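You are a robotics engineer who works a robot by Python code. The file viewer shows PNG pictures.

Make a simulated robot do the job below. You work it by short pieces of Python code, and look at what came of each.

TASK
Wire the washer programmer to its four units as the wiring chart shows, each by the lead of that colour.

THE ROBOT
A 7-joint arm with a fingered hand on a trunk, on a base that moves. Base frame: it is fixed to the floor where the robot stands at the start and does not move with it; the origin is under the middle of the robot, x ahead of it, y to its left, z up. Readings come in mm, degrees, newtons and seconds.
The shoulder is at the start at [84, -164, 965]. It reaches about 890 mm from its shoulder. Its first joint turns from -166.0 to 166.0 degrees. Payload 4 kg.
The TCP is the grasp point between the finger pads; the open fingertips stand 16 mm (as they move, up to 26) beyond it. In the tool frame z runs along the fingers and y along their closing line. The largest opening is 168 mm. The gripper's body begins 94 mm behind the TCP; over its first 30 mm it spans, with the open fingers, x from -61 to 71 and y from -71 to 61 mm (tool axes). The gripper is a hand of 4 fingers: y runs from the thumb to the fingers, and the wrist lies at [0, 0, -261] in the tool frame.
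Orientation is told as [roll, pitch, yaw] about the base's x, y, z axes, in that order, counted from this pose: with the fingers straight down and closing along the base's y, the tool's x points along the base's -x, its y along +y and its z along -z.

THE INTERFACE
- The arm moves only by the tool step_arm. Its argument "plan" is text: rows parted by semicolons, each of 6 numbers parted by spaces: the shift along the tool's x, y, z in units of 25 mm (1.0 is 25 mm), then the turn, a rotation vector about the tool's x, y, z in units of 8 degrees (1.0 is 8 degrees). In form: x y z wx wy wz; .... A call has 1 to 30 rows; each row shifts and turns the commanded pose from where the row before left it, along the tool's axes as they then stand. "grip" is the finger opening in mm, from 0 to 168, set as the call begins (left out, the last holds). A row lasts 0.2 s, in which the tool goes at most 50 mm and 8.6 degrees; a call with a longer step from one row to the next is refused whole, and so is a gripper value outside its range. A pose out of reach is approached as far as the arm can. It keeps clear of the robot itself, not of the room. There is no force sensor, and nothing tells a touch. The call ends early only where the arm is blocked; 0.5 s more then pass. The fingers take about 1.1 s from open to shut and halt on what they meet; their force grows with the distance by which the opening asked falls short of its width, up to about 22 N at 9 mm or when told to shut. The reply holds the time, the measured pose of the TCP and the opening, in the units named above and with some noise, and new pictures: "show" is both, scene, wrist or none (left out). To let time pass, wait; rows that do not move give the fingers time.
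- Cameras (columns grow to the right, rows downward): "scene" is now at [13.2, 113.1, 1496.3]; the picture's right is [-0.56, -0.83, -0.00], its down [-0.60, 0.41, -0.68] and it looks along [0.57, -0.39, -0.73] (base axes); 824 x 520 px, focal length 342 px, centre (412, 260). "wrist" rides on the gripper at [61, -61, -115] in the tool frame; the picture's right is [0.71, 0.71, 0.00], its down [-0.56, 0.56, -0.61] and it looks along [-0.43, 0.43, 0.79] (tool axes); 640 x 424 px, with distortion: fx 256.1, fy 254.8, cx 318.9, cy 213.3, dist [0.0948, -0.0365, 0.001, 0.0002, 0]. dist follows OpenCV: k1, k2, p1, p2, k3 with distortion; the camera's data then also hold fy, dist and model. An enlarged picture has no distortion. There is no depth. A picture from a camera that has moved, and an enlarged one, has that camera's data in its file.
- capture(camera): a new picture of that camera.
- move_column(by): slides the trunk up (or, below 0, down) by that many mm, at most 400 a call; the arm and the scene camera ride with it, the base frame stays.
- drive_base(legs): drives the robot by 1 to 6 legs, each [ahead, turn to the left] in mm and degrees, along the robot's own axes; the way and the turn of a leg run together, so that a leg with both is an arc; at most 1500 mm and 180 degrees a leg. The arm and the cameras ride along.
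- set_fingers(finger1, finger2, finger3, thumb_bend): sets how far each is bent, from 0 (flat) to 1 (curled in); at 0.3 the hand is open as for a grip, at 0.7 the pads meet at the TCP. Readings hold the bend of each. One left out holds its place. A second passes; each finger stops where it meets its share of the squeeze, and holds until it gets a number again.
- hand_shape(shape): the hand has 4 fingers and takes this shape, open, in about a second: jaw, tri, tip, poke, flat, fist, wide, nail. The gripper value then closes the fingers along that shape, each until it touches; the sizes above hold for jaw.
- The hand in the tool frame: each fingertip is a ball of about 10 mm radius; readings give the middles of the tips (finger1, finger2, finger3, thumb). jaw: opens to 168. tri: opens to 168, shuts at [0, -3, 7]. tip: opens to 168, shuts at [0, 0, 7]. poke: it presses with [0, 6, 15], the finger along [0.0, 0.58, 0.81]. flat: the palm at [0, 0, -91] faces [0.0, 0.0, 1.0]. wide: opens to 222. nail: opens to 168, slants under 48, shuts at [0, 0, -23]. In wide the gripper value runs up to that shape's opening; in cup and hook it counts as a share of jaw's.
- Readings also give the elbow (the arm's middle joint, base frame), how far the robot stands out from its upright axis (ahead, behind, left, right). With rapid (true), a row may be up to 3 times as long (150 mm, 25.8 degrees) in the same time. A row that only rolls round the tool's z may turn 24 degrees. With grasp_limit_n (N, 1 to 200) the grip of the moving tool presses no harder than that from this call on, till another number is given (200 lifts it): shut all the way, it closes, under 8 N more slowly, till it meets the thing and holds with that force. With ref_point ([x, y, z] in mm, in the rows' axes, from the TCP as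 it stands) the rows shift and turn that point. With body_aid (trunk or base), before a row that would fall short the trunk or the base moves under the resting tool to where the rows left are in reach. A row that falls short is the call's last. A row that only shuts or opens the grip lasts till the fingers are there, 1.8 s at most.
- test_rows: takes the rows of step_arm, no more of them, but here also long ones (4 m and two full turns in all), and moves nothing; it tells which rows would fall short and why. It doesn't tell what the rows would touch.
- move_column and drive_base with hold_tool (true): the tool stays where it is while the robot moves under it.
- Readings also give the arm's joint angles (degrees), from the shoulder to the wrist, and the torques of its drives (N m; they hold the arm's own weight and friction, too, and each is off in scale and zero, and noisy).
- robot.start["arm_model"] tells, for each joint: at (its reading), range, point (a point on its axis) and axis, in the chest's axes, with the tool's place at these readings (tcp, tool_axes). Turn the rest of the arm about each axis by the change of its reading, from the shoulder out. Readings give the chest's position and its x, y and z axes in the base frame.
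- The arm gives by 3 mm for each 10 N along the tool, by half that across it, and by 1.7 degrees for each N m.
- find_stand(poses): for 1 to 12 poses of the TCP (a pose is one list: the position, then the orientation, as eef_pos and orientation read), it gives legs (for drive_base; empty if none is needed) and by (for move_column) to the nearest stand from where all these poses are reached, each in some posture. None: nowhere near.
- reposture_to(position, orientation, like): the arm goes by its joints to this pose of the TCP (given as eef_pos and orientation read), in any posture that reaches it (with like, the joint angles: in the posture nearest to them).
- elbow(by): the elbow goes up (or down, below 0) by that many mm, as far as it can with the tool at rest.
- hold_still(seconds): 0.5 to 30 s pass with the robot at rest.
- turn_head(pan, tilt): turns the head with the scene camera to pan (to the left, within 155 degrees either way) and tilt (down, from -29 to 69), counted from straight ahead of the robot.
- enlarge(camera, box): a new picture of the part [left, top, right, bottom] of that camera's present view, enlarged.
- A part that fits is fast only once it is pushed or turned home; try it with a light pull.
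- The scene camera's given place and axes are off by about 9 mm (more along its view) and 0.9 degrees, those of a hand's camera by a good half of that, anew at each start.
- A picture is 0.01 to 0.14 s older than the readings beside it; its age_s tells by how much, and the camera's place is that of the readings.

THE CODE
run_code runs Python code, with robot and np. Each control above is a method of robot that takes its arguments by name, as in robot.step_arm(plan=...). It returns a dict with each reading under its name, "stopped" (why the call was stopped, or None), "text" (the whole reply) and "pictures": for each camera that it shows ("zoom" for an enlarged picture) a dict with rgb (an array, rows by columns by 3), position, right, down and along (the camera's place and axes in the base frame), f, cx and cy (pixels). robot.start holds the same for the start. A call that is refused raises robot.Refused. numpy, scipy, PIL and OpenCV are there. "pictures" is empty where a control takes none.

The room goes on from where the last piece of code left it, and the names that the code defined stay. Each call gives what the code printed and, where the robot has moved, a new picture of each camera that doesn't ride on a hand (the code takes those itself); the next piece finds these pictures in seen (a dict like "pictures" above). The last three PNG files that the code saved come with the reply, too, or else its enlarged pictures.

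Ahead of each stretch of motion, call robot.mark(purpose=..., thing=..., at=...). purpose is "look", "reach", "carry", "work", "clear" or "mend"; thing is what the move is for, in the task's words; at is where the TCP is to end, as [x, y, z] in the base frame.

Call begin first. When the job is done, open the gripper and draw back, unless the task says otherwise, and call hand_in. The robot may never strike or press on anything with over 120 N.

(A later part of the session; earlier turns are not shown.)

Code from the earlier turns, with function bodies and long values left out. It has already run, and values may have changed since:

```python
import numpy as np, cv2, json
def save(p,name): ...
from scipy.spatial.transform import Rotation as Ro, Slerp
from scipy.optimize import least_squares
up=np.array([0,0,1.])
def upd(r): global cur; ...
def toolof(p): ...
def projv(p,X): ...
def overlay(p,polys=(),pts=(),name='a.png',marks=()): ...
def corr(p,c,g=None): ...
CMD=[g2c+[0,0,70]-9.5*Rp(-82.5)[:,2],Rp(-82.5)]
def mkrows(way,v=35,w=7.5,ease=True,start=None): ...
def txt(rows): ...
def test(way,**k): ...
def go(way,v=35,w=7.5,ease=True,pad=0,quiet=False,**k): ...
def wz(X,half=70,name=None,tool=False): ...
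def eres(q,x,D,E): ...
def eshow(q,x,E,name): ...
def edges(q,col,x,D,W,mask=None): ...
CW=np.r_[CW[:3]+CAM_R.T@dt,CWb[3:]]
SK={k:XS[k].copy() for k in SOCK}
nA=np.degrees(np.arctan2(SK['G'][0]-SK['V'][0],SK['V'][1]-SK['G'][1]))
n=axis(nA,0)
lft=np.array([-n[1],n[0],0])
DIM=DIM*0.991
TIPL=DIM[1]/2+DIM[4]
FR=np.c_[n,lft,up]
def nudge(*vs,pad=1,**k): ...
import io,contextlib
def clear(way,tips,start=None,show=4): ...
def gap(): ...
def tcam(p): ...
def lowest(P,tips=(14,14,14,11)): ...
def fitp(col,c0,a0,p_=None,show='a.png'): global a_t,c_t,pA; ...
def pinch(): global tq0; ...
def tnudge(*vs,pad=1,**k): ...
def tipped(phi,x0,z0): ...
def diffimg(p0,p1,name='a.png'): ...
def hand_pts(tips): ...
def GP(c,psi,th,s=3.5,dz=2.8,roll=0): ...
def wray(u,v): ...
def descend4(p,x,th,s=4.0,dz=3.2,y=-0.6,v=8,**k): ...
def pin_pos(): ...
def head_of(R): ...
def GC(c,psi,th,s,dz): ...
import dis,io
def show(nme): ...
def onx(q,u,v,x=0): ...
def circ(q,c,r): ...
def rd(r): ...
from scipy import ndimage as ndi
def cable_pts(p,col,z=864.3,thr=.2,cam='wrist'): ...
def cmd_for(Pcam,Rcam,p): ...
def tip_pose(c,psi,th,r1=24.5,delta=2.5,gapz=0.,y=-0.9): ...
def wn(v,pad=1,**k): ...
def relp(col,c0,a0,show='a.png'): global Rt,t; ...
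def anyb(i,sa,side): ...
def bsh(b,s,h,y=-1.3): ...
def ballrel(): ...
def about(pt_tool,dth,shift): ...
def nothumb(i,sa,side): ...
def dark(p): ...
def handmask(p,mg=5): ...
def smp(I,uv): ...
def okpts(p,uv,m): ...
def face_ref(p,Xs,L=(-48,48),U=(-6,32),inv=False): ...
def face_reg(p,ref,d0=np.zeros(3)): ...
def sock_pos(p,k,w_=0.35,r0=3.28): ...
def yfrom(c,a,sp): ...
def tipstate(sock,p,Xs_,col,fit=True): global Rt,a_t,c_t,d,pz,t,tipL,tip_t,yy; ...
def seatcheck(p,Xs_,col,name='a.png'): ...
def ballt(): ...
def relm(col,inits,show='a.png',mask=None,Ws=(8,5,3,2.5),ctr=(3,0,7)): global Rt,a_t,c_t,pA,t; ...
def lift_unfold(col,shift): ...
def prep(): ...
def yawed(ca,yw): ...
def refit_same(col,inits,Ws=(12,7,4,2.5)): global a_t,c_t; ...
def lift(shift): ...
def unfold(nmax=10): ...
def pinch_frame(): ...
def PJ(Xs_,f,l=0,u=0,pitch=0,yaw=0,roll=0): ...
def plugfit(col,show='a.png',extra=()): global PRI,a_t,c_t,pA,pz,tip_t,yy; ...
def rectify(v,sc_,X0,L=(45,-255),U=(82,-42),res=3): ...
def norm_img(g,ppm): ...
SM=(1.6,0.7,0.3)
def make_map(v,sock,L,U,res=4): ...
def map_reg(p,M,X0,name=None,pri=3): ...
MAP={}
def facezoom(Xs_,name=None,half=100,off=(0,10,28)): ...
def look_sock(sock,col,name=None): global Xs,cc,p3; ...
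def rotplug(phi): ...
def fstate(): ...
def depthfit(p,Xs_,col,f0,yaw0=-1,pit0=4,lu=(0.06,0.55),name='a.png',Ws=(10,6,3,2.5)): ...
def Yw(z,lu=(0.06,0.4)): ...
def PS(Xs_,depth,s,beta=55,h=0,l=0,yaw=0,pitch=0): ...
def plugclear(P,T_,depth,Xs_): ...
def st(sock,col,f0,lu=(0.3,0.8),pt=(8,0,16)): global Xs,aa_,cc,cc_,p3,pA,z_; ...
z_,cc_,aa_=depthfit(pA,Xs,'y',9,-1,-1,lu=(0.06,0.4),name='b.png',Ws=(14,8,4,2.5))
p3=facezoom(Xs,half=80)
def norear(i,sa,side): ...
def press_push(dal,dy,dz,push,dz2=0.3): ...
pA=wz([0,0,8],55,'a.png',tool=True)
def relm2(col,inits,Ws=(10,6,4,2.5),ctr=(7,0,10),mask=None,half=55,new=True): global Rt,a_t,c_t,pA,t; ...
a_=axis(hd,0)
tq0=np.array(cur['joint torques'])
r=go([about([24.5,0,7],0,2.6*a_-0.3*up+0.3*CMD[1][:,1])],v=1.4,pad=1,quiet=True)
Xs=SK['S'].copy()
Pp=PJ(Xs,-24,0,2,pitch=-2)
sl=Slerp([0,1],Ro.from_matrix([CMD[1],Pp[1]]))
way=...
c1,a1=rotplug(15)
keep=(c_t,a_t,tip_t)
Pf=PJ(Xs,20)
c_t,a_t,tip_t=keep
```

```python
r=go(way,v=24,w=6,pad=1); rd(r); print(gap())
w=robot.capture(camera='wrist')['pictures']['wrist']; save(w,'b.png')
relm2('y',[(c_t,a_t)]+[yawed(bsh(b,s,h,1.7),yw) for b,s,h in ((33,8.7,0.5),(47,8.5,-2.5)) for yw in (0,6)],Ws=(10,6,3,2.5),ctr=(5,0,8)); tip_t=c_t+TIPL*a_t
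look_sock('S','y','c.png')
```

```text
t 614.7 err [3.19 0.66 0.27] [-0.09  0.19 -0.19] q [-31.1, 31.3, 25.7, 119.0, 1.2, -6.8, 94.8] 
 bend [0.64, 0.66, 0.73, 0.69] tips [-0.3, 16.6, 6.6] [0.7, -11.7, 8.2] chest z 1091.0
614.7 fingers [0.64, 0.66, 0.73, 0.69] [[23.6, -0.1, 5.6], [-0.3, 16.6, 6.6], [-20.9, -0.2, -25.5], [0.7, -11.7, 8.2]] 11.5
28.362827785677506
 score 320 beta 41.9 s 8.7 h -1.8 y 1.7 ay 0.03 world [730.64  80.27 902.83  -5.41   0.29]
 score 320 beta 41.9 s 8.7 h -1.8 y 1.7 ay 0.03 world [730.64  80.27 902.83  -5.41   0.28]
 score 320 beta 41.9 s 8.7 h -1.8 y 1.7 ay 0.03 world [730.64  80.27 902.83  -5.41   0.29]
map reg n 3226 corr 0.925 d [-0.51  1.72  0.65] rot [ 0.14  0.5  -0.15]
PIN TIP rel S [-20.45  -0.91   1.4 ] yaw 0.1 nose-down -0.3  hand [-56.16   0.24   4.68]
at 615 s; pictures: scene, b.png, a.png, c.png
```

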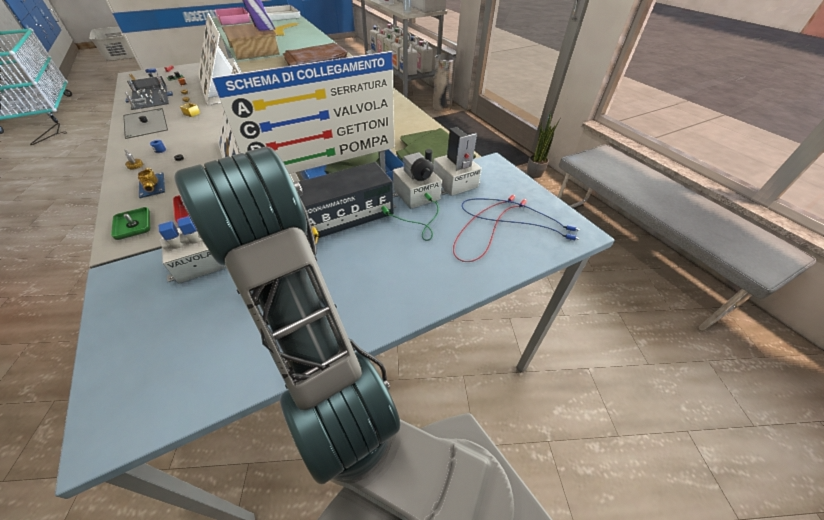

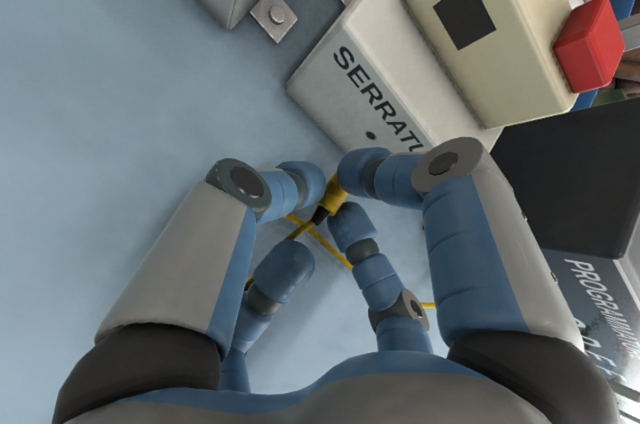

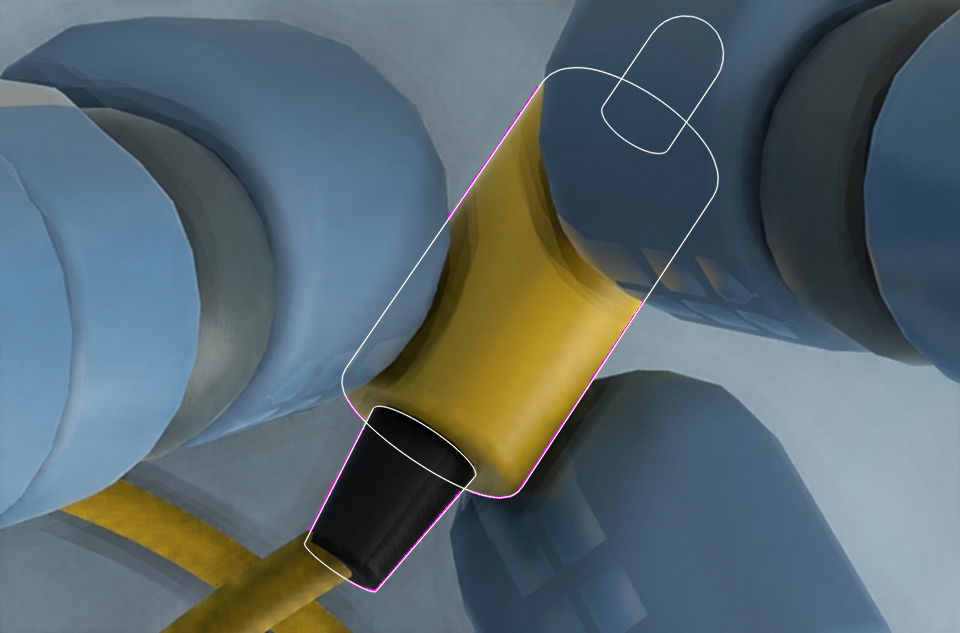

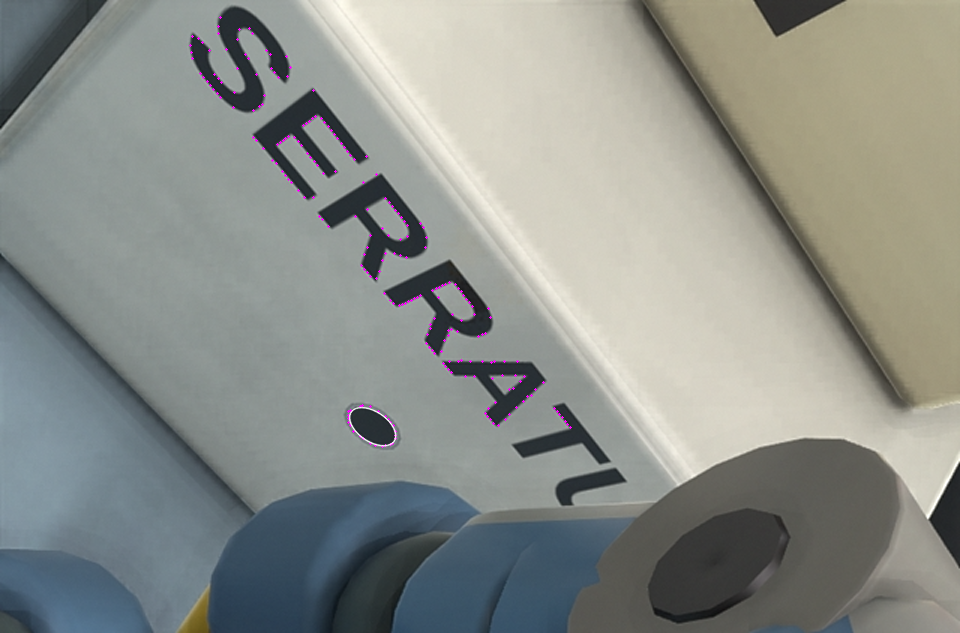

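```python
W_=cmd_for(*PJ(Xs,-2.0,0.05,0.3,pitch=-2),p3)
r=go([W_],v=7,pad=1,quiet=True); print('err',FR.T@(np.array(r['eef_pos'])-CMD[0]))
relm2('y',[(c_t,a_t)],Ws=(6,4,2.5),ctr=(5,0,8)); tip_t=c_t+TIPL*a_t
look_sock('S','y','c.png'); fstate()
```

```text
err [ 2.48 -0.65  0.23]
 score 325 beta 42.1 s 8.7 h -2.1 y 1.5 ay 0.03 world [748.31  78.73 901.4   -5.63   1.55]
map reg n 2198 corr 0.794 d [-0.77 -0.67  0.12] rot [ 0.33  1.16 -0.15]
PIN TIP rel S [-1.96 -0.14  0.33] yaw -0.1 nose-down -1.6  hand [-37.65   0.94   2.46]
fingers rel socket [array([-16.7,   1.1,  14.7]), array([-32.8, -15.3,  -3.2]), array([-70.4,   0. ,   6.4]), array([-31.8,  13. ,  -2.5])] {'f2': 27.5, 'f3': 18.4, 'th': 28.5, 'wrist': 96.8}
at 616 s; pictures: scene, a.png, c.png
```

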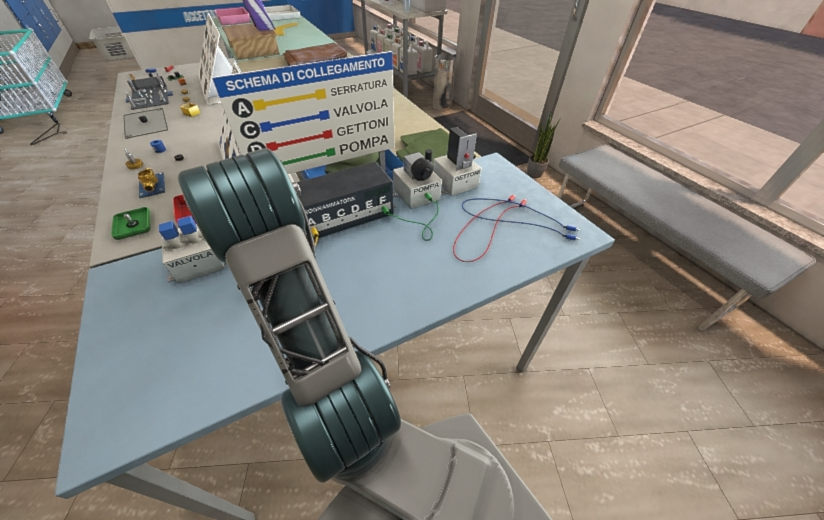

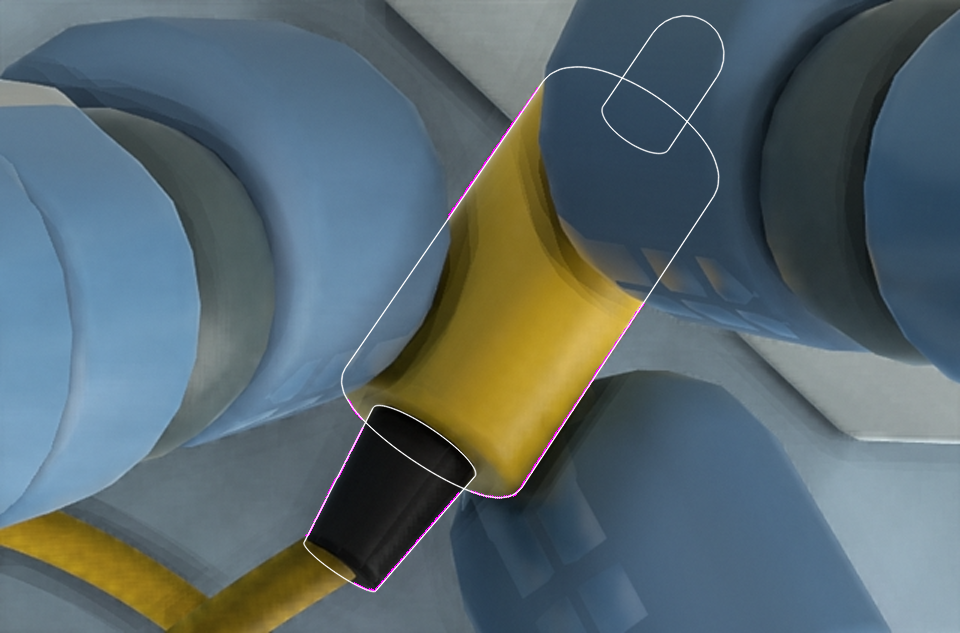

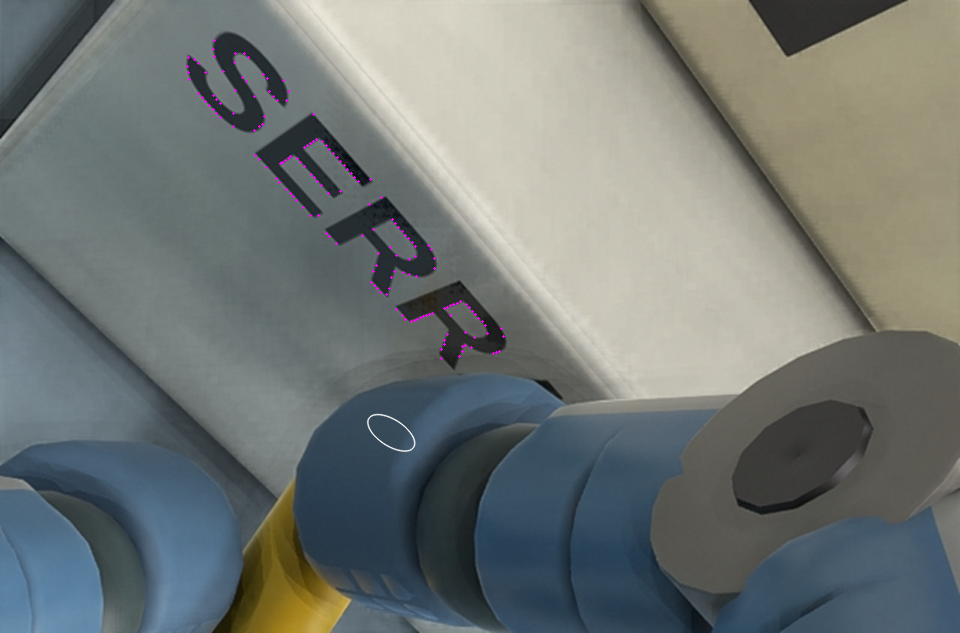

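```python
robot.mark(purpose='work',thing='second yellow plug into SERRATURA',at=[float(v) for v in CMD[0]+11*n])
tq0=np.array(cur['joint torques'])
r=nudge([3,0.1,0],[2.3,0.1,0],[1.7,0,0],pad=1)
def stp(sock,col,inits=(),name=None):
    global tip_t
    relm2(col,[(c_t,a_t),(c_t-1.2*a_t,a_t)]+list(inits),Ws=(8,5,3,2.5),ctr=(5,0,8)); tip_t=c_t+TIPL*a_t
    look_sock(sock,col,name); fstate(); print(cur['fingertips'])
stp('S','y')
```

```text
t 617.0 None err [0.71 0.16 1.13] tips [-0.3, 16.6, 6.6] [0.1, -13.0, 6.5] dq [ 1.16 -0.26 -0.26 -1.97  0.21 -0.5   0.05]
 score 329 beta 43.5 s 8.0 h -2.1 y 1.3 ay 0.01 world [754.13  78.37 901.55  -4.36   0.17]
 score 329 beta 43.5 s 8.0 h -2.1 y 1.4 ay 0.01 world [754.13  78.37 901.55  -4.36   0.17]
map reg n 2043 corr 0.401 d [ 9.51 -2.3   0.26] rot [ -9.14 -22.66  -2.64]
PIN TIP rel S [-5.64  2.86 -0.31] yaw 1.2 nose-down -0.2  hand [-40.76   3.22   2.66]
fingers rel socket [array([-19.8,   3.5,  14.9]), array([-35.9, -13. ,  -3. ]), array([-73.5,   2.2,   6.7]), array([-36.6,  16.5,  -1.4])] {'f2': 27.9, 'f3': 18.9, 'th': 29.0, 'wrist': 97.4}
[[23.6, -0.1, 5.6], [-0.3, 16.6, 6.6], [-20.9, -0.2, -25.5], [0.1, -13.0, 6.5]]
at 617 s; pictures: scene, a.png
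```

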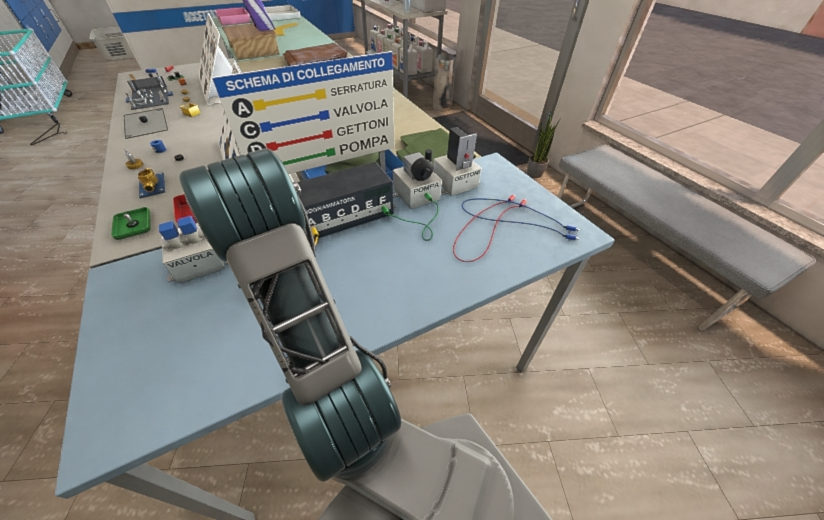

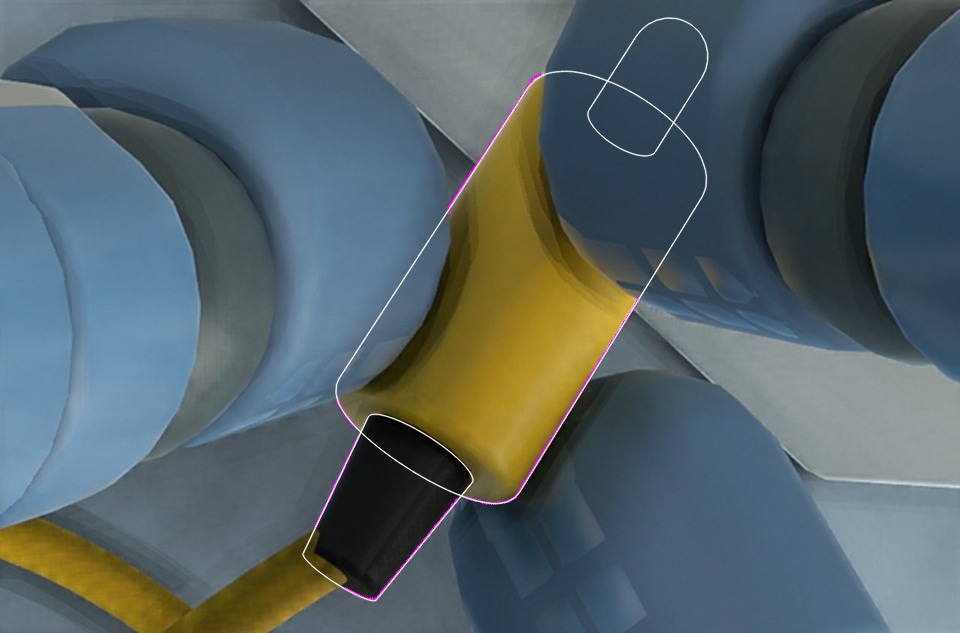

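```python
Xs=SK['S']+FR@[-1.28,1.05,0.77]
p3=facezoom(Xs,'b.png')
def map_reg(p,M,X0,name=None,pri=3,floor=12,rot=0.25):
    q=corr(p,CW); ppm=q['f']/((X0-q['position'])@q['along']); g=ndi.gaussian_filter(p['rgb'].astype(float).mean(2),.7); m=handmask(p,6); x=np.zeros(6)
    k_=int(11*ppm)|1; hi=ndi.uniform_filter(ndi.maximum_filter(g,k_),k_//3|1); lo=ndi.uniform_filter(ndi.minimum_filter(g,k_),k_//3|1)
    W=lambda x,G: projv(q,X0+x[:3]+Ro.from_rotvec(np.radians(x[3:])).apply(G))
    # normalise on the face only: local mean and spread of the map's own points
    for j,s in enumerate(SM):
        I=ndi.gaussian_filter(g,max(s,0.45)*ppm*.85); k=okpts(p,W(x,M['G']),m); G=M['G'][k]; V=M['V'][j][k]; LU=(G@FR)[:,1:]
        sub=np.random.RandomState(0).choice(len(G),min(len(G),900),replace=False); G,V,LU=G[sub],V[sub],LU[sub]
        K=np.exp(-((LU[:,None]-LU[None])**2).sum(2)/(2*5.**2)); K/=K.sum(1,keepdims=True)
        def nz(v,fl):
            d=v-K@v; return d/np.sqrt(K@(d*d)+fl**2)
        Vn=nz(V,.02)
        f=lambda x: np.r_[(nz(smp(I,W(x,G)),1.)-Vn)*(400/len(G))**.5/.45,x[:3]/pri,x[3:]/rot]
        x=least_squares(f,x,loss='soft_l1',x_scale=[1,1,1,.3,.3,.3],max_nfev=25).x
    cc=np.corrcoef(nz(smp(I,W(x,G)),1.),Vn)[0,1]; print('map reg n',k.sum(),'corr %.3f'%cc,'d',FR.T@x[:3],'rot',x[3:])
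    if name:
        th_=np.linspace(0,2*np.pi,40); G=M['G'][k]; V=M['V'][-1][k]; overlay(q,[X0+x[:3]+3.28*(np.outer(np.cos(th_),lft)+np.outer(np.sin(th_),up))],[W(x,G)[np.abs(V-.5)<.12]],name)
    if cc<0.6: print('REGISTRATION FAILED, kept the old estimate'); return X0,cc
    return X0+x[:3],cc
import time; t0=time.time()
Xs,cc=map_reg(p3,MAP['S'],Xs,'c.png'); tipstate('S',p3,Xs,'y',fit=False); fstate(); print(time.time()-t0)
```

```text
map reg n 2028 corr 0.931 d [ 1.96  0.44 -0.34] rot [0.17 0.09 0.  ]
PIN TIP rel S [1.91 0.13 0.3 ] yaw 1.2 nose-down -0.2  hand [-33.21   0.49   3.27]
fingers rel socket [array([-12.3,   0.7,  15.5]), array([-28.4, -15.7,  -2.4]), array([-65.9,  -0.5,   7.3]), array([-29.1,  13.8,  -0.8])] {'f2': 27.9, 'f3': 18.9, 'th': 29.0, 'wrist': 97.4}
0.7683975696563721
at 617 s; pictures: b.png, c.png
```

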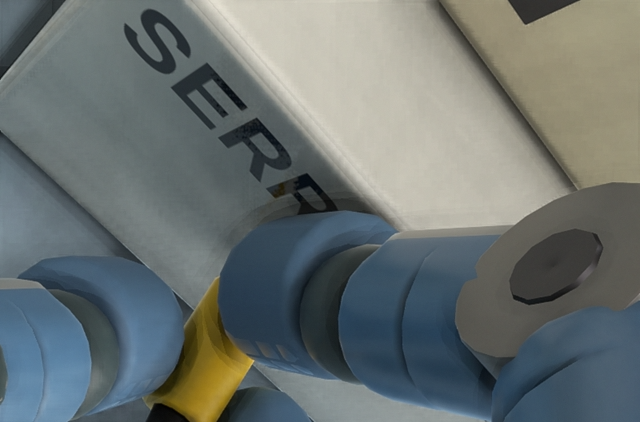

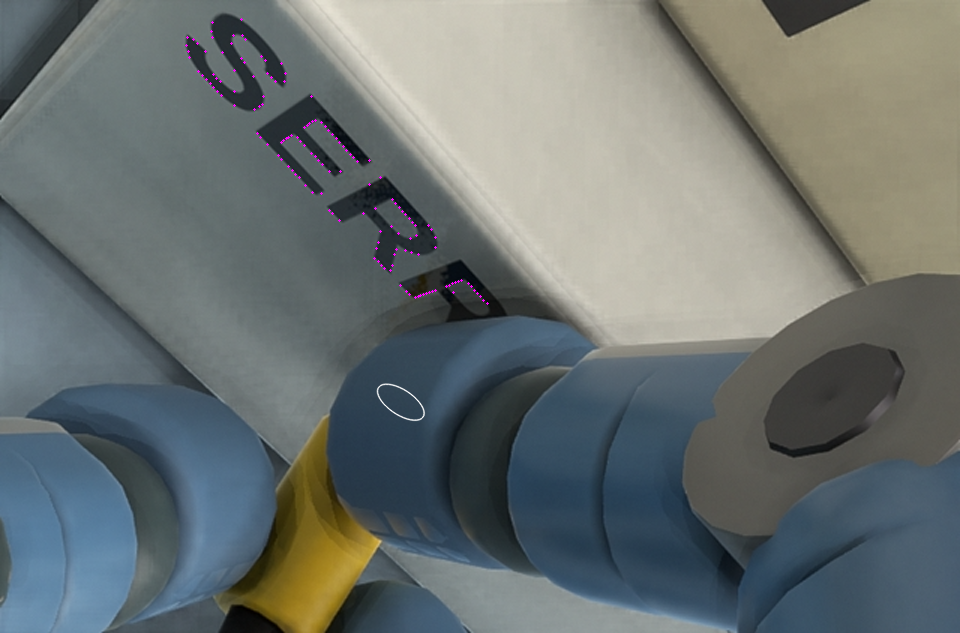

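```python
c0_,a0_=c_t.copy(),a_t.copy()
c_t,a_t=rotplug(13); tip_t=c_t+TIPL*a_t
P=PJ(Xs,3.0,0.1,0.3,pitch=0); print(lowest(P,(24,16,21,13)),np.degrees(np.arccos(-P[1][2,2])))
W_=cmd_for(*P,p3)
r=go([W_],v=2,w=3.5,pad=1,quiet=True); print('dq',np.array(r['joint torques'])-tq0, 'err',FR.T@(np.array(r['eef_pos'])-CMD[0]))
stp('S','y',[(c0_,a0_),((c_t+c0_)/2,(a_t+a0_)/np.linalg.norm(a_t+a0_))])
```

```text
{'f2': 28.7, 'f3': 6.6, 'th': 28.6, 'wrist': 75.0} 56.49613048544264
dq [ 0.64 -0.63  1.14  0.32  0.14 -0.06  0.05] err [1.38 0.01 3.41]
 score 267 beta 59.1 s 6.5 h -1.8 y 1.3 ay -0.02 world [753.64  78.11 903.87  -4.16  -2.93]
 score 266 beta 59.1 s 6.5 h -1.8 y 1.3 ay -0.02 world [753.64  78.11 903.87  -4.16  -2.92]
 score 266 beta 59.1 s 6.5 h -1.8 y 1.3 ay -0.02 world [753.64  78.11 903.87  -4.16  -2.93]
map reg n 2098 corr 0.947 d [-1.36 -0.35  0.64] rot [ 0.04 -0.08 -0.03]
PIN TIP rel S [2.78 0.25 0.77] yaw 1.4 nose-down 2.9  hand [-31.83   0.94   4.32]
fingers rel socket [array([-14. ,   1.2,  20.8]), array([-26.4, -15.6,   0.4]), array([-64.6,   0.9,   1.1]), array([-26.5,  14. ,   0.8])] {'f2': 31.4, 'f3': 12.6, 'th': 31.4, 'wrist': 78.4}
[[23.6, -0.1, 5.6], [-0.3, 16.6, 6.6], [-20.9, -0.2, -25.5], [0.1, -13.0, 6.5]]
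at 618 s; pictures: scene, a.png
```

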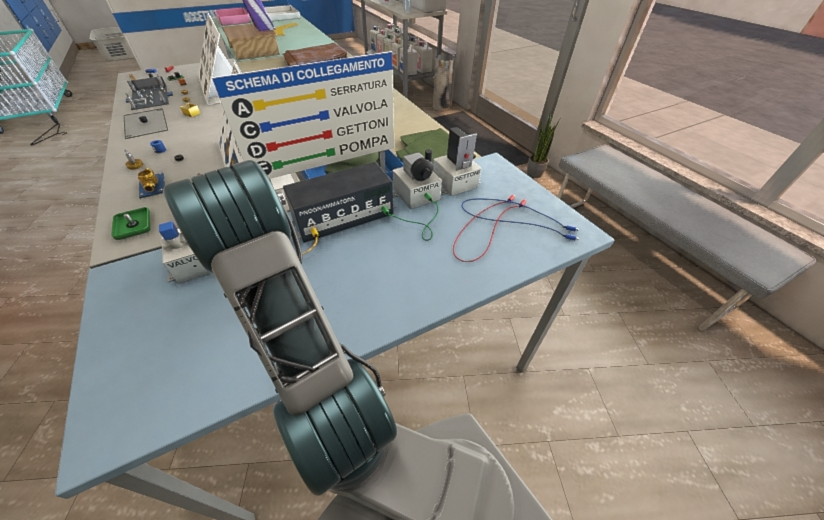

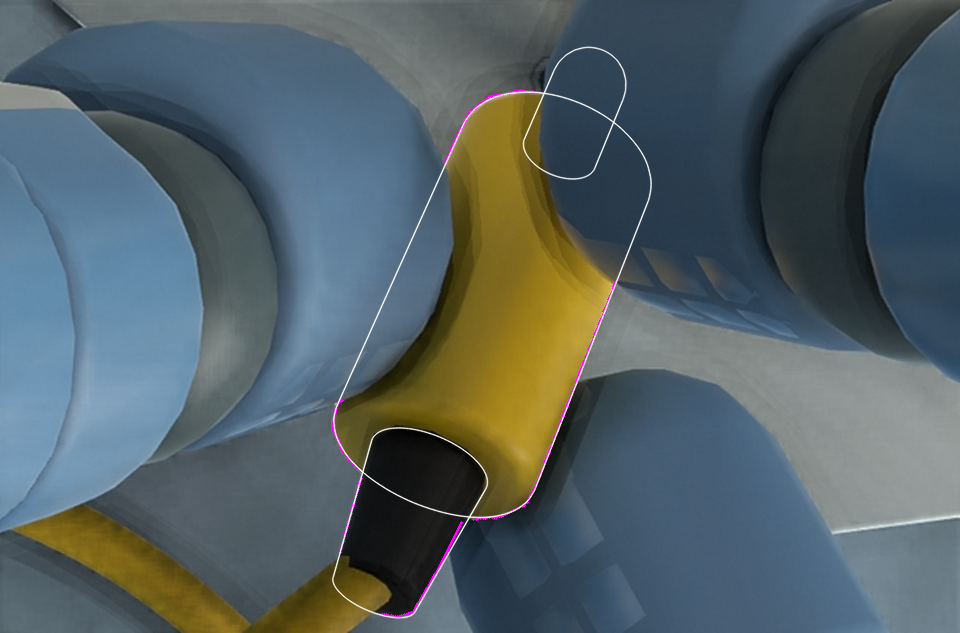

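```python
r=nudge([0.3,0.3,-1.4],pad=0,grasp_limit_n=200)
r=upd(robot.set_fingers(finger1=0.66)); rd(r)
r=nudge([5,0.2,0],[5,0.2,0],pad=0); rd(r)
stp('S','y',[(c_t-2.5*a_t,a_t),(c_t-4*a_t,a_t)])
```

```text
t 618.7 None err [ 1.19 -0.38  4.31] tips [-0.3, 16.6, 6.6] [0.1, -13.0, 6.5] dq [ 0.6  -0.44  3.12  1.06 -0.08  0.44  0.02]
619.6 fingers [0.66, 0.67, 0.73, 0.7] [[18.9, -0.1, 6.0], [-0.3, 16.6, 6.6], [-20.3, 0.9, -26.3], [0.1, -13.0, 6.5]] 7.8
t 620.5 None err [-1.57  0.23  3.01] tips [0.4, 15.6, 6.2] [0.1, -10.2, 6.4] dq [ 1.09  0.28  1.69 -0.66  0.23 -0.56  0.04]
620.5 fingers [0.66, 0.67, 0.73, 0.71] [[19.1, 0.1, 6.8], [0.4, 15.6, 6.2], [-22.1, 0.2, -25.5], [0.1, -10.2, 6.4]] 6.6
 score 227 beta 59.5 s 1.0 h -2.7 y 1.9 ay -0.02 world [754.28  78.86 904.8   -3.79  -3.82]
 score 225 beta 61.2 s 1.0 h -2.4 y 2.1 ay -0.00 world [754.32  78.64 904.49  -5.    -5.59]
 score 219 beta 63.5 s 0.9 h -2.1 y 2.3 ay 0.02 world [754.32  78.43 904.16  -6.56  -7.9 ]
map reg n 1894 corr 0.961 d [-0.55  0.7   0.55] rot [ 0.08 -0.01 -0.1 ]
PIN TIP rel S [3.87 0.5  0.81] yaw 1.8 nose-down 3.8  hand [-25.22   1.67   3.64]
fingers rel socket [array([-8.8,  1.7, 15.6]), array([-19.8, -13.9,   0.5]), array([-58.7,   1.2,  -0.2]), array([-20. ,  11.9,   0.1])] {'f2': 31.2, 'f3': 13.0, 'th': 31.2, 'wrist': 79.2}
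[[19.1, 0.1, 6.8], [0.4, 15.6, 6.2], [-22.1, 0.2, -25.5], [0.1, -10.2, 6.4]]
at 620 s; pictures: scene, a.png
```

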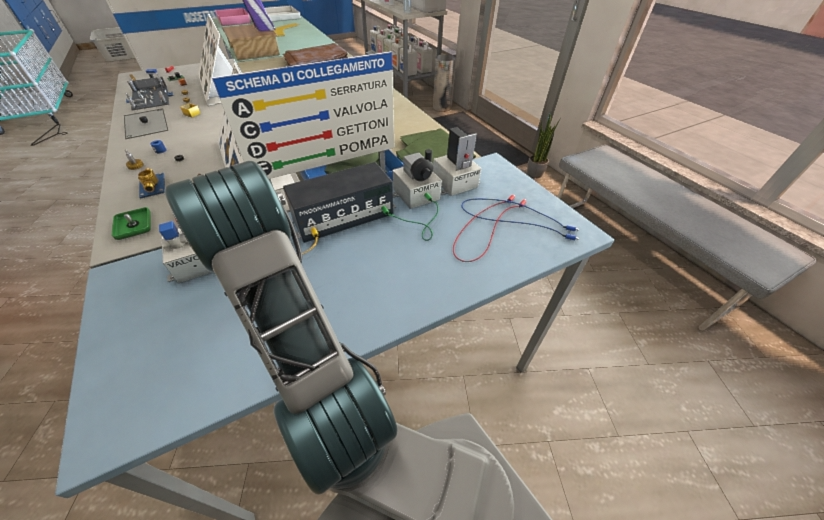

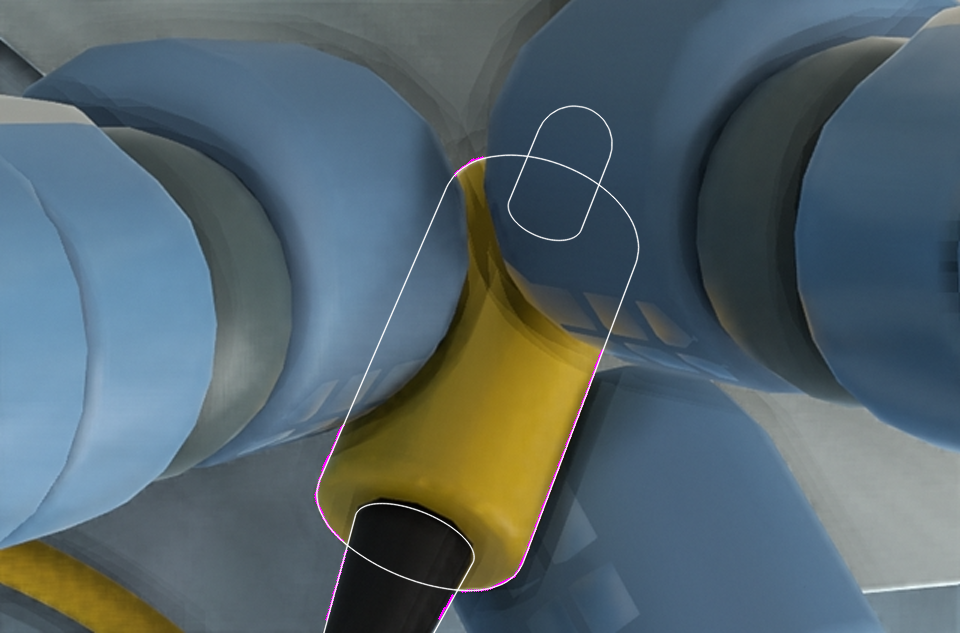

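```python
r=nudge([-1.5,0,0.8],[-1.5,0,0.7],[0,0,0],[0,0,0],[0,0,0],[-1.5,0,0],[-1.5,0,0],pad=1,grasp_limit_n=3); rd(r)
stp('S','y',[(c_t+1.5*a_t,a_t),(c_t+3*a_t,a_t)])
```

```text
t 622.3 None err [3.24 0.01 3.61] tips [0.7, 15.7, 7.4] [0.1, -9.2, 7.8] dq [0.66 0.31 1.61 1.04 0.33 0.21 0.02]
622.3 fingers [0.65, 0.67, 0.73, 0.7] [[19.1, 0.1, 6.8], [0.7, 15.7, 7.4], [-21.1, -0.3, -27.4], [0.1, -9.2, 7.8]] 6.2
 score 227 beta 60.6 s 2.0 h -2.1 y 2.3 ay -0.04 world [754.4   79.41 904.54  -2.79  -4.4 ]
 score 226 beta 60.6 s 2.0 h -2.1 y 2.3 ay -0.04 world [754.4   79.42 904.54  -2.79  -4.39]
 score 226 beta 60.6 s 2.0 h -2.1 y 2.3 ay -0.04 world [754.4   79.42 904.54  -2.79  -4.39]
map reg n 1935 corr 0.954 d [-0.03  0.92 -0.41] rot [ 0.1   0.   -0.04]
PIN TIP rel S [3.94 0.52 0.73] yaw 2.8 nose-down 4.4  hand [-26.22   1.67   4.44]
fingers rel socket [array([-9.9,  1.7, 16.5]), array([-19.5, -14. ,   0.9]), array([-60.7,   1.7,   2.2]), array([-19.8,  10.9,   0.2])] {'f2': 31.6, 'f3': 12.8, 'th': 31.7, 'wrist': 78.6}
[[19.1, 0.1, 6.8], [0.7, 15.7, 7.4], [-21.1, -0.3, -27.4], [0.1, -9.2, 7.8]]
at 622 s; pictures: scene, a.png
```

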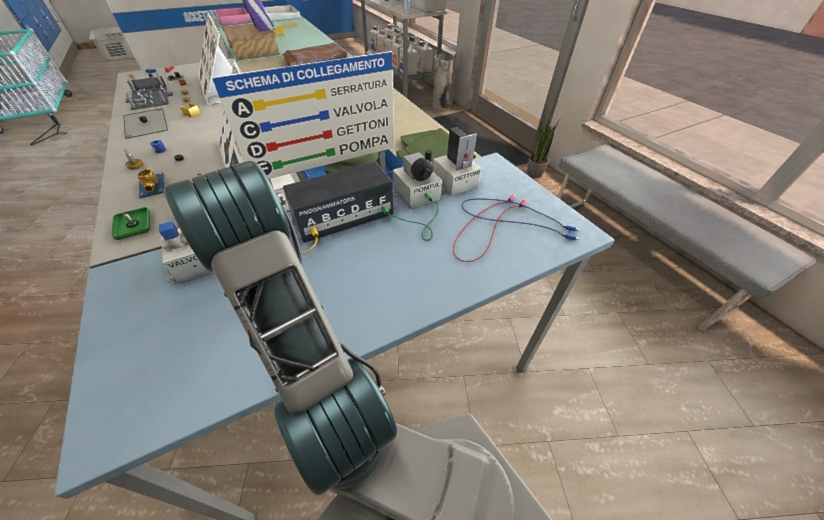

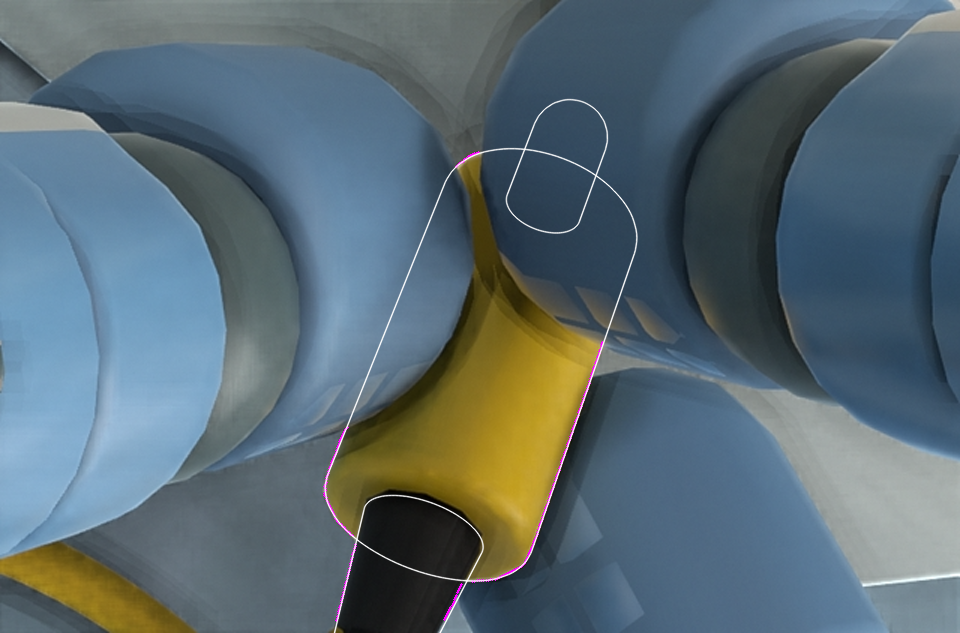

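```python
r=upd(robot.set_fingers(finger2=0.652,thumb_bend=0.652)); rd(r)
def sd(sock,col,f0,lu=(0.1,0.45),pt=(8,0,14),p0=-1,name='a.png'):
    """socket by its label, then the plug with its pin on the socket's axis"""
    global p3,Xs,cc,pA,z_,cc_,aa_
    p3=facezoom(Xs); Xs,cc=map_reg(p3,MAP[sock],Xs); fstate(); pA=wz(list(pt),62,tool=True); best=None
    for f_,pp in ((f0,p0),(f0-1.5,p0-3),(f0+1.5,p0+2),(f0,p0-6)):
        try:
            with contextlib.redirect_stdout(io.StringIO()): z,c,a=depthfit(pA,Xs,col,f_,0,pp,lu=lu,Ws=(14,8,4,2.5),name=None)
            q=corr(pA,CW); t_,R_=toolof(pA); aw=R_@a; y=np.r_[t_+R_@c,nA+z[1],-z[2]]; E=edges(q,col,y,DIM,3,anyb); sc=(np.abs(eres(q,y,DIM,E))<.6).sum()-60*np.hypot(*z[3:])
            if best is None or sc>best[0]: best=(sc,z,c,a,y,E)
        except Exception as e: pass
    sc,z_,cc_,aa_,y,E=best; eshow(q,y,E,name); t_,R_=toolof(p3)
    print('score %.0f depth %.2f yaw %.1f nose-down %.1f'%(sc,*z_[:3]),z_[3:],'in tool',cc_,aa_,'hand',FR.T@(t_-Xs))
    print('dq',np.array(cur['joint torques'])-tq0,'err',FR.T@(np.array(cur['eef_pos'])-CMD[0]))
sd('S','y',3.9,pt=(3,0,7))
```

```text
623.6 fingers [0.66, 0.66, 0.73, 0.69] [[18.2, -0.4, 7.1], [-0.1, 17.2, 7.1], [-21.2, -0.2, -25.7], [0.0, -14.0, 7.2]] 7.7
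map reg n 1976 corr 0.945 d [ 0.02 -0.09 -0.01] rot [ 0.07  0.   -0.06]
fingers rel socket [array([-10.5,   2.1,  15.8]), array([-20.5, -15.6,   0.5]), array([-59.6,   1.5,   1.2]), array([-20.6,  15.6,   0.6])] {'f2': 31.8, 'f3': 12.8, 'th': 31.8, 'wrist': 78.5}
score 244 depth 3.69 yaw 1.0 nose-down 1.7 [0.26 0.  ] in tool [1.51 1.7  8.5 ] [ 0.53 -0.01  0.85] hand [-26.45   1.58   4.57]
dq [ 0.53  0.02  1.67  1.19  0.22  0.29 -0.02] err [ 2.95 -0.12  3.81]
at 624 s; pictures: scene, a.png
```

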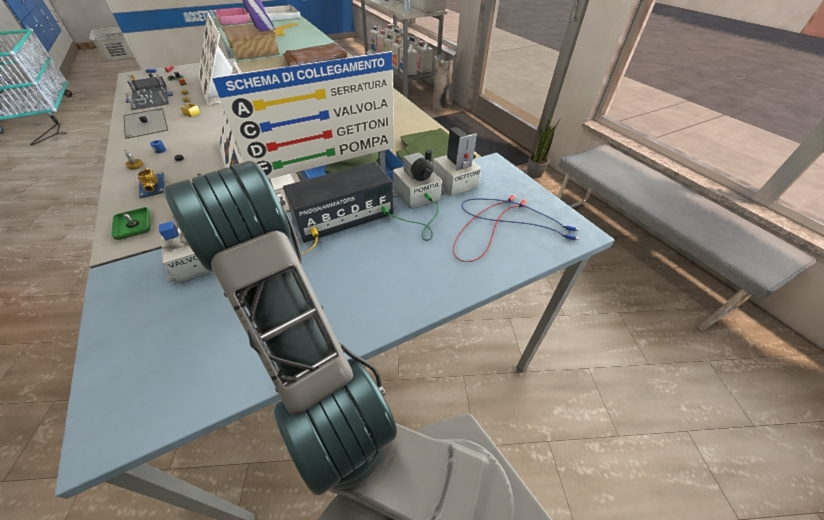

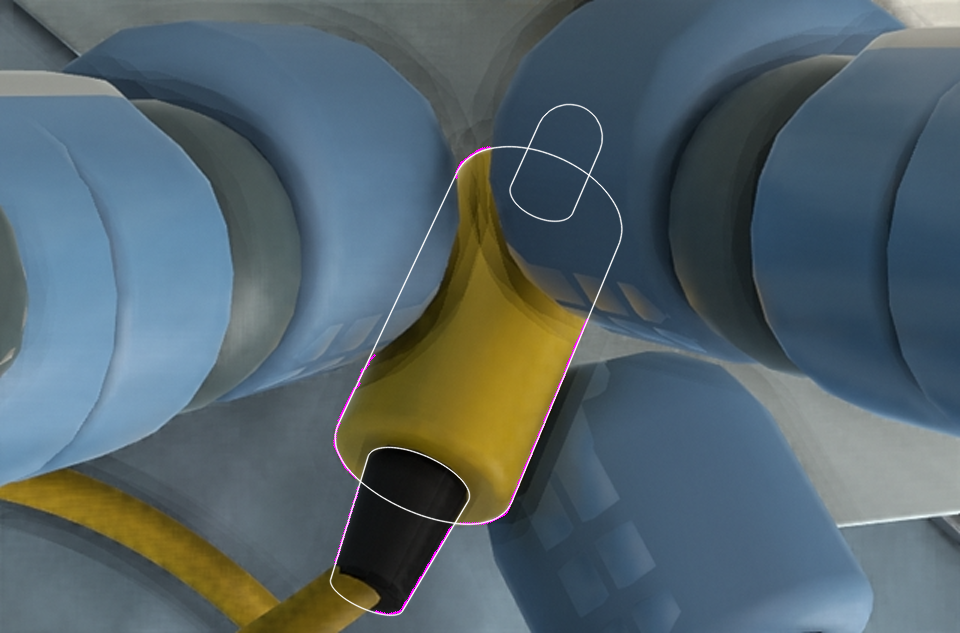

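```python
t,Rt=toolof(p3)
P1=(t+FR@[-4,-0.5,0.8],Rt); P2=PS(Xs,3.8,20,50,h=0.3,l=0.1)
W1=cmd_for(*P1,p3); W2=cmd_for(*P2,p3); W1=(W1[0]+FR@[0,0,2.5],W1[1]); W2=(W2[0]+FR@[1.5,0,3],W2[1])
rows,ps=mkrows([W1,W2],v=4.5,w=2.5)
r=upd(robot.step_arm(plan=txt([np.zeros(6)]*2+rows+[np.zeros(6)]),grasp_limit_n=200)); CMD[:]=ps[-1]; rd(r)
tq0=np.array(cur['joint torques'])
sd('S','y',3.8,p0=-2)
```

```text
625.6 fingers [0.66, 0.65, 0.73, 0.65] [[18.2, -0.4, 7.1], [1.0, 19.3, 7.1], [-21.2, -0.2, -25.7], [-0.2, -19.9, 7.2]] 12.3
map reg n 2839 corr 0.966 d [ 0.34 -0.47 -0.21] rot [ 0.34 -0.13  0.03]
fingers rel socket [array([-25.8,   0.2,  14.6]), array([-36.7, -19.4,   1.3]), array([-76.1,   0.1,   5.1]), array([-37.4,  19.8,   0.4])] {'f2': 31.5, 'f3': 19.7, 'th': 31.5, 'wrist': 89.1}
score 290 depth 3.59 yaw 2.0 nose-down -1.5 [0.02 0.01] in tool [11.43  0.51 21.96] [ 0.66 -0.04  0.75] hand [-42.83  -0.13   5.08]
dq [0. 0. 0. 0. 0. 0. 0.] err [ 2.03  0.24 -0.21]
at 626 s; pictures: scene, a.png
```

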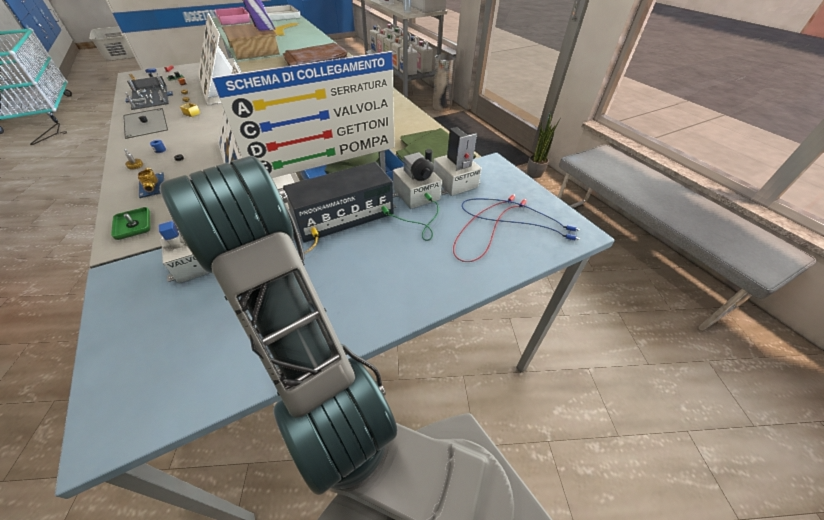

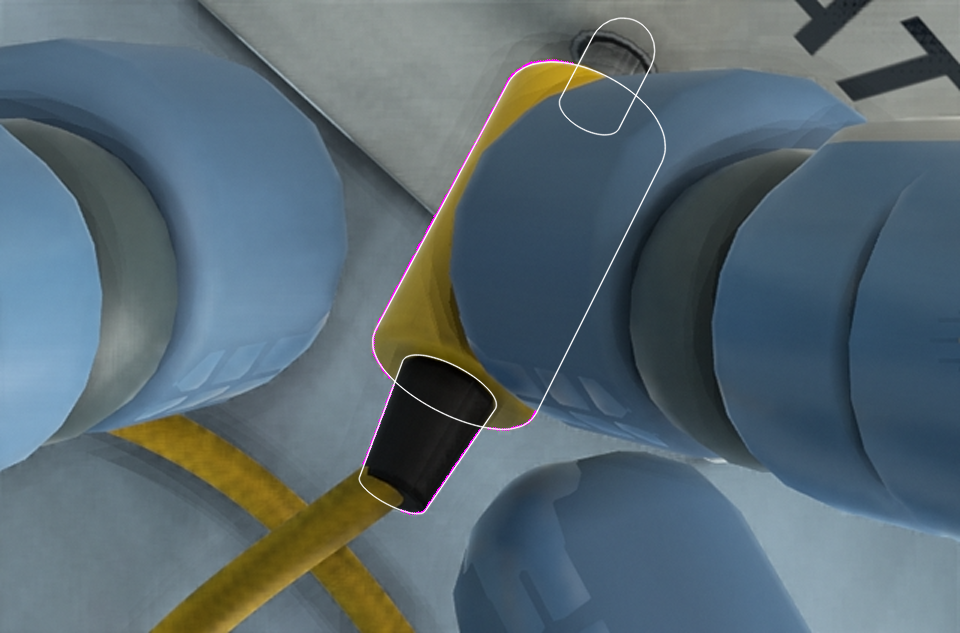

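```python
r=nudge([-0.6,0,-1.3],pad=0)
r=upd(robot.set_fingers(finger2=0.715,thumb_bend=0.712)); rd(r)
sd('S','y',3.7,p0=-1)
```

```text
t 626.1 None err [2.65 1.04 0.99] tips [1.0, 19.3, 7.1] [0.0, -20.1, 5.7] dq [ 0.04 -0.26  0.55 -0.11 -0.1  -0.11 -0.04]
627.4 fingers [0.66, 0.69, 0.73, 0.72] [[18.2, -0.4, 7.1], [-0.7, 10.3, 6.7], [-21.2, -0.2, -25.7], [0.2, -8.5, 5.7]] 5.1
map reg n 2878 corr 0.961 d [-0.07 -1.49 -0.87] rot [ 0.35 -0.15  0.21]
fingers rel socket [array([-26.1,   0. ,  13.7]), array([-38.4, -10.7,  -0.7]), array([-76.4,  -0.1,   4.1]), array([-38.6,   8.1,   0.7])] {'f2': 29.7, 'f3': 17.9, 'th': 29.7, 'wrist': 87.2}
score 117 depth 4.18 yaw 1.2 nose-down -6.7 [-0.17  0.  ] in tool [11.22  0.1  23.45] [ 0.72 -0.02  0.69] hand [-43.12  -0.38   4.14]
dq [ 0.01 -0.33  0.3   0.   -0.3  -0.19 -0.11] err [2.69 0.64 1.09]
at 627 s; pictures: scene, a.png
```

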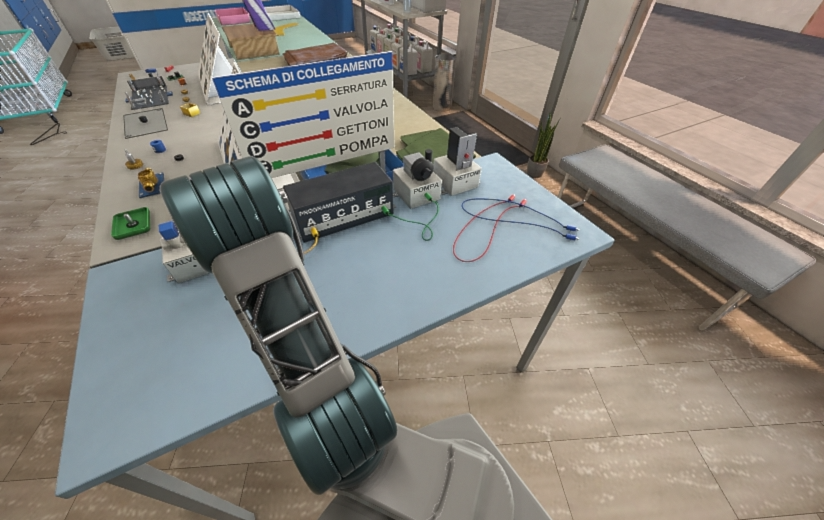

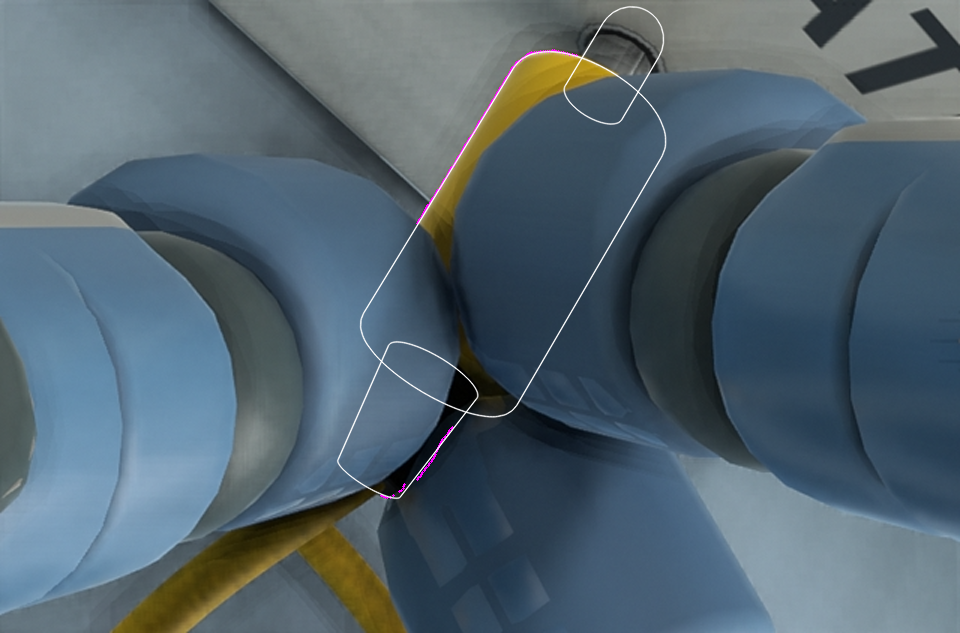

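```python
r=upd(robot.set_fingers(finger1=0.63,finger2=0.675,thumb_bend=0.675)); rd(r)
sd('S','y',3.9,p0=-2)
```

```text
628.3 fingers [0.63, 0.67, 0.73, 0.67] [[24.8, -0.6, 7.4], [0.0, 15.6, 6.3], [-21.2, -0.2, -25.7], [0.2, -17.6, 7.2]] 14.1
map reg n 2537 corr 0.968 d [-0.26 -0.3   0.05] rot [ 0.08 -0.04 -0.04]
fingers rel socket [array([-21.5,   0.7,  18.4]), array([-38.2, -15.5,  -0. ]), array([-76.3,   0.3,   4. ]), array([-37.3,  17.7,  -0.5])] {'f2': 29.6, 'f3': 17.8, 'th': 29.6, 'wrist': 87.1}
score 288 depth 3.44 yaw -1.0 nose-down -3.0 [0.08 0.01] in tool [11.84 -0.52 21.7 ] [0.68 0.02 0.74] hand [-43.03   0.06   3.98]
dq [ 0.63  0.01  0.5  -0.08 -0.1  -0.08 -0.06] err [2.56 0.93 0.99]
at 628 s; pictures: scene, a.png
```

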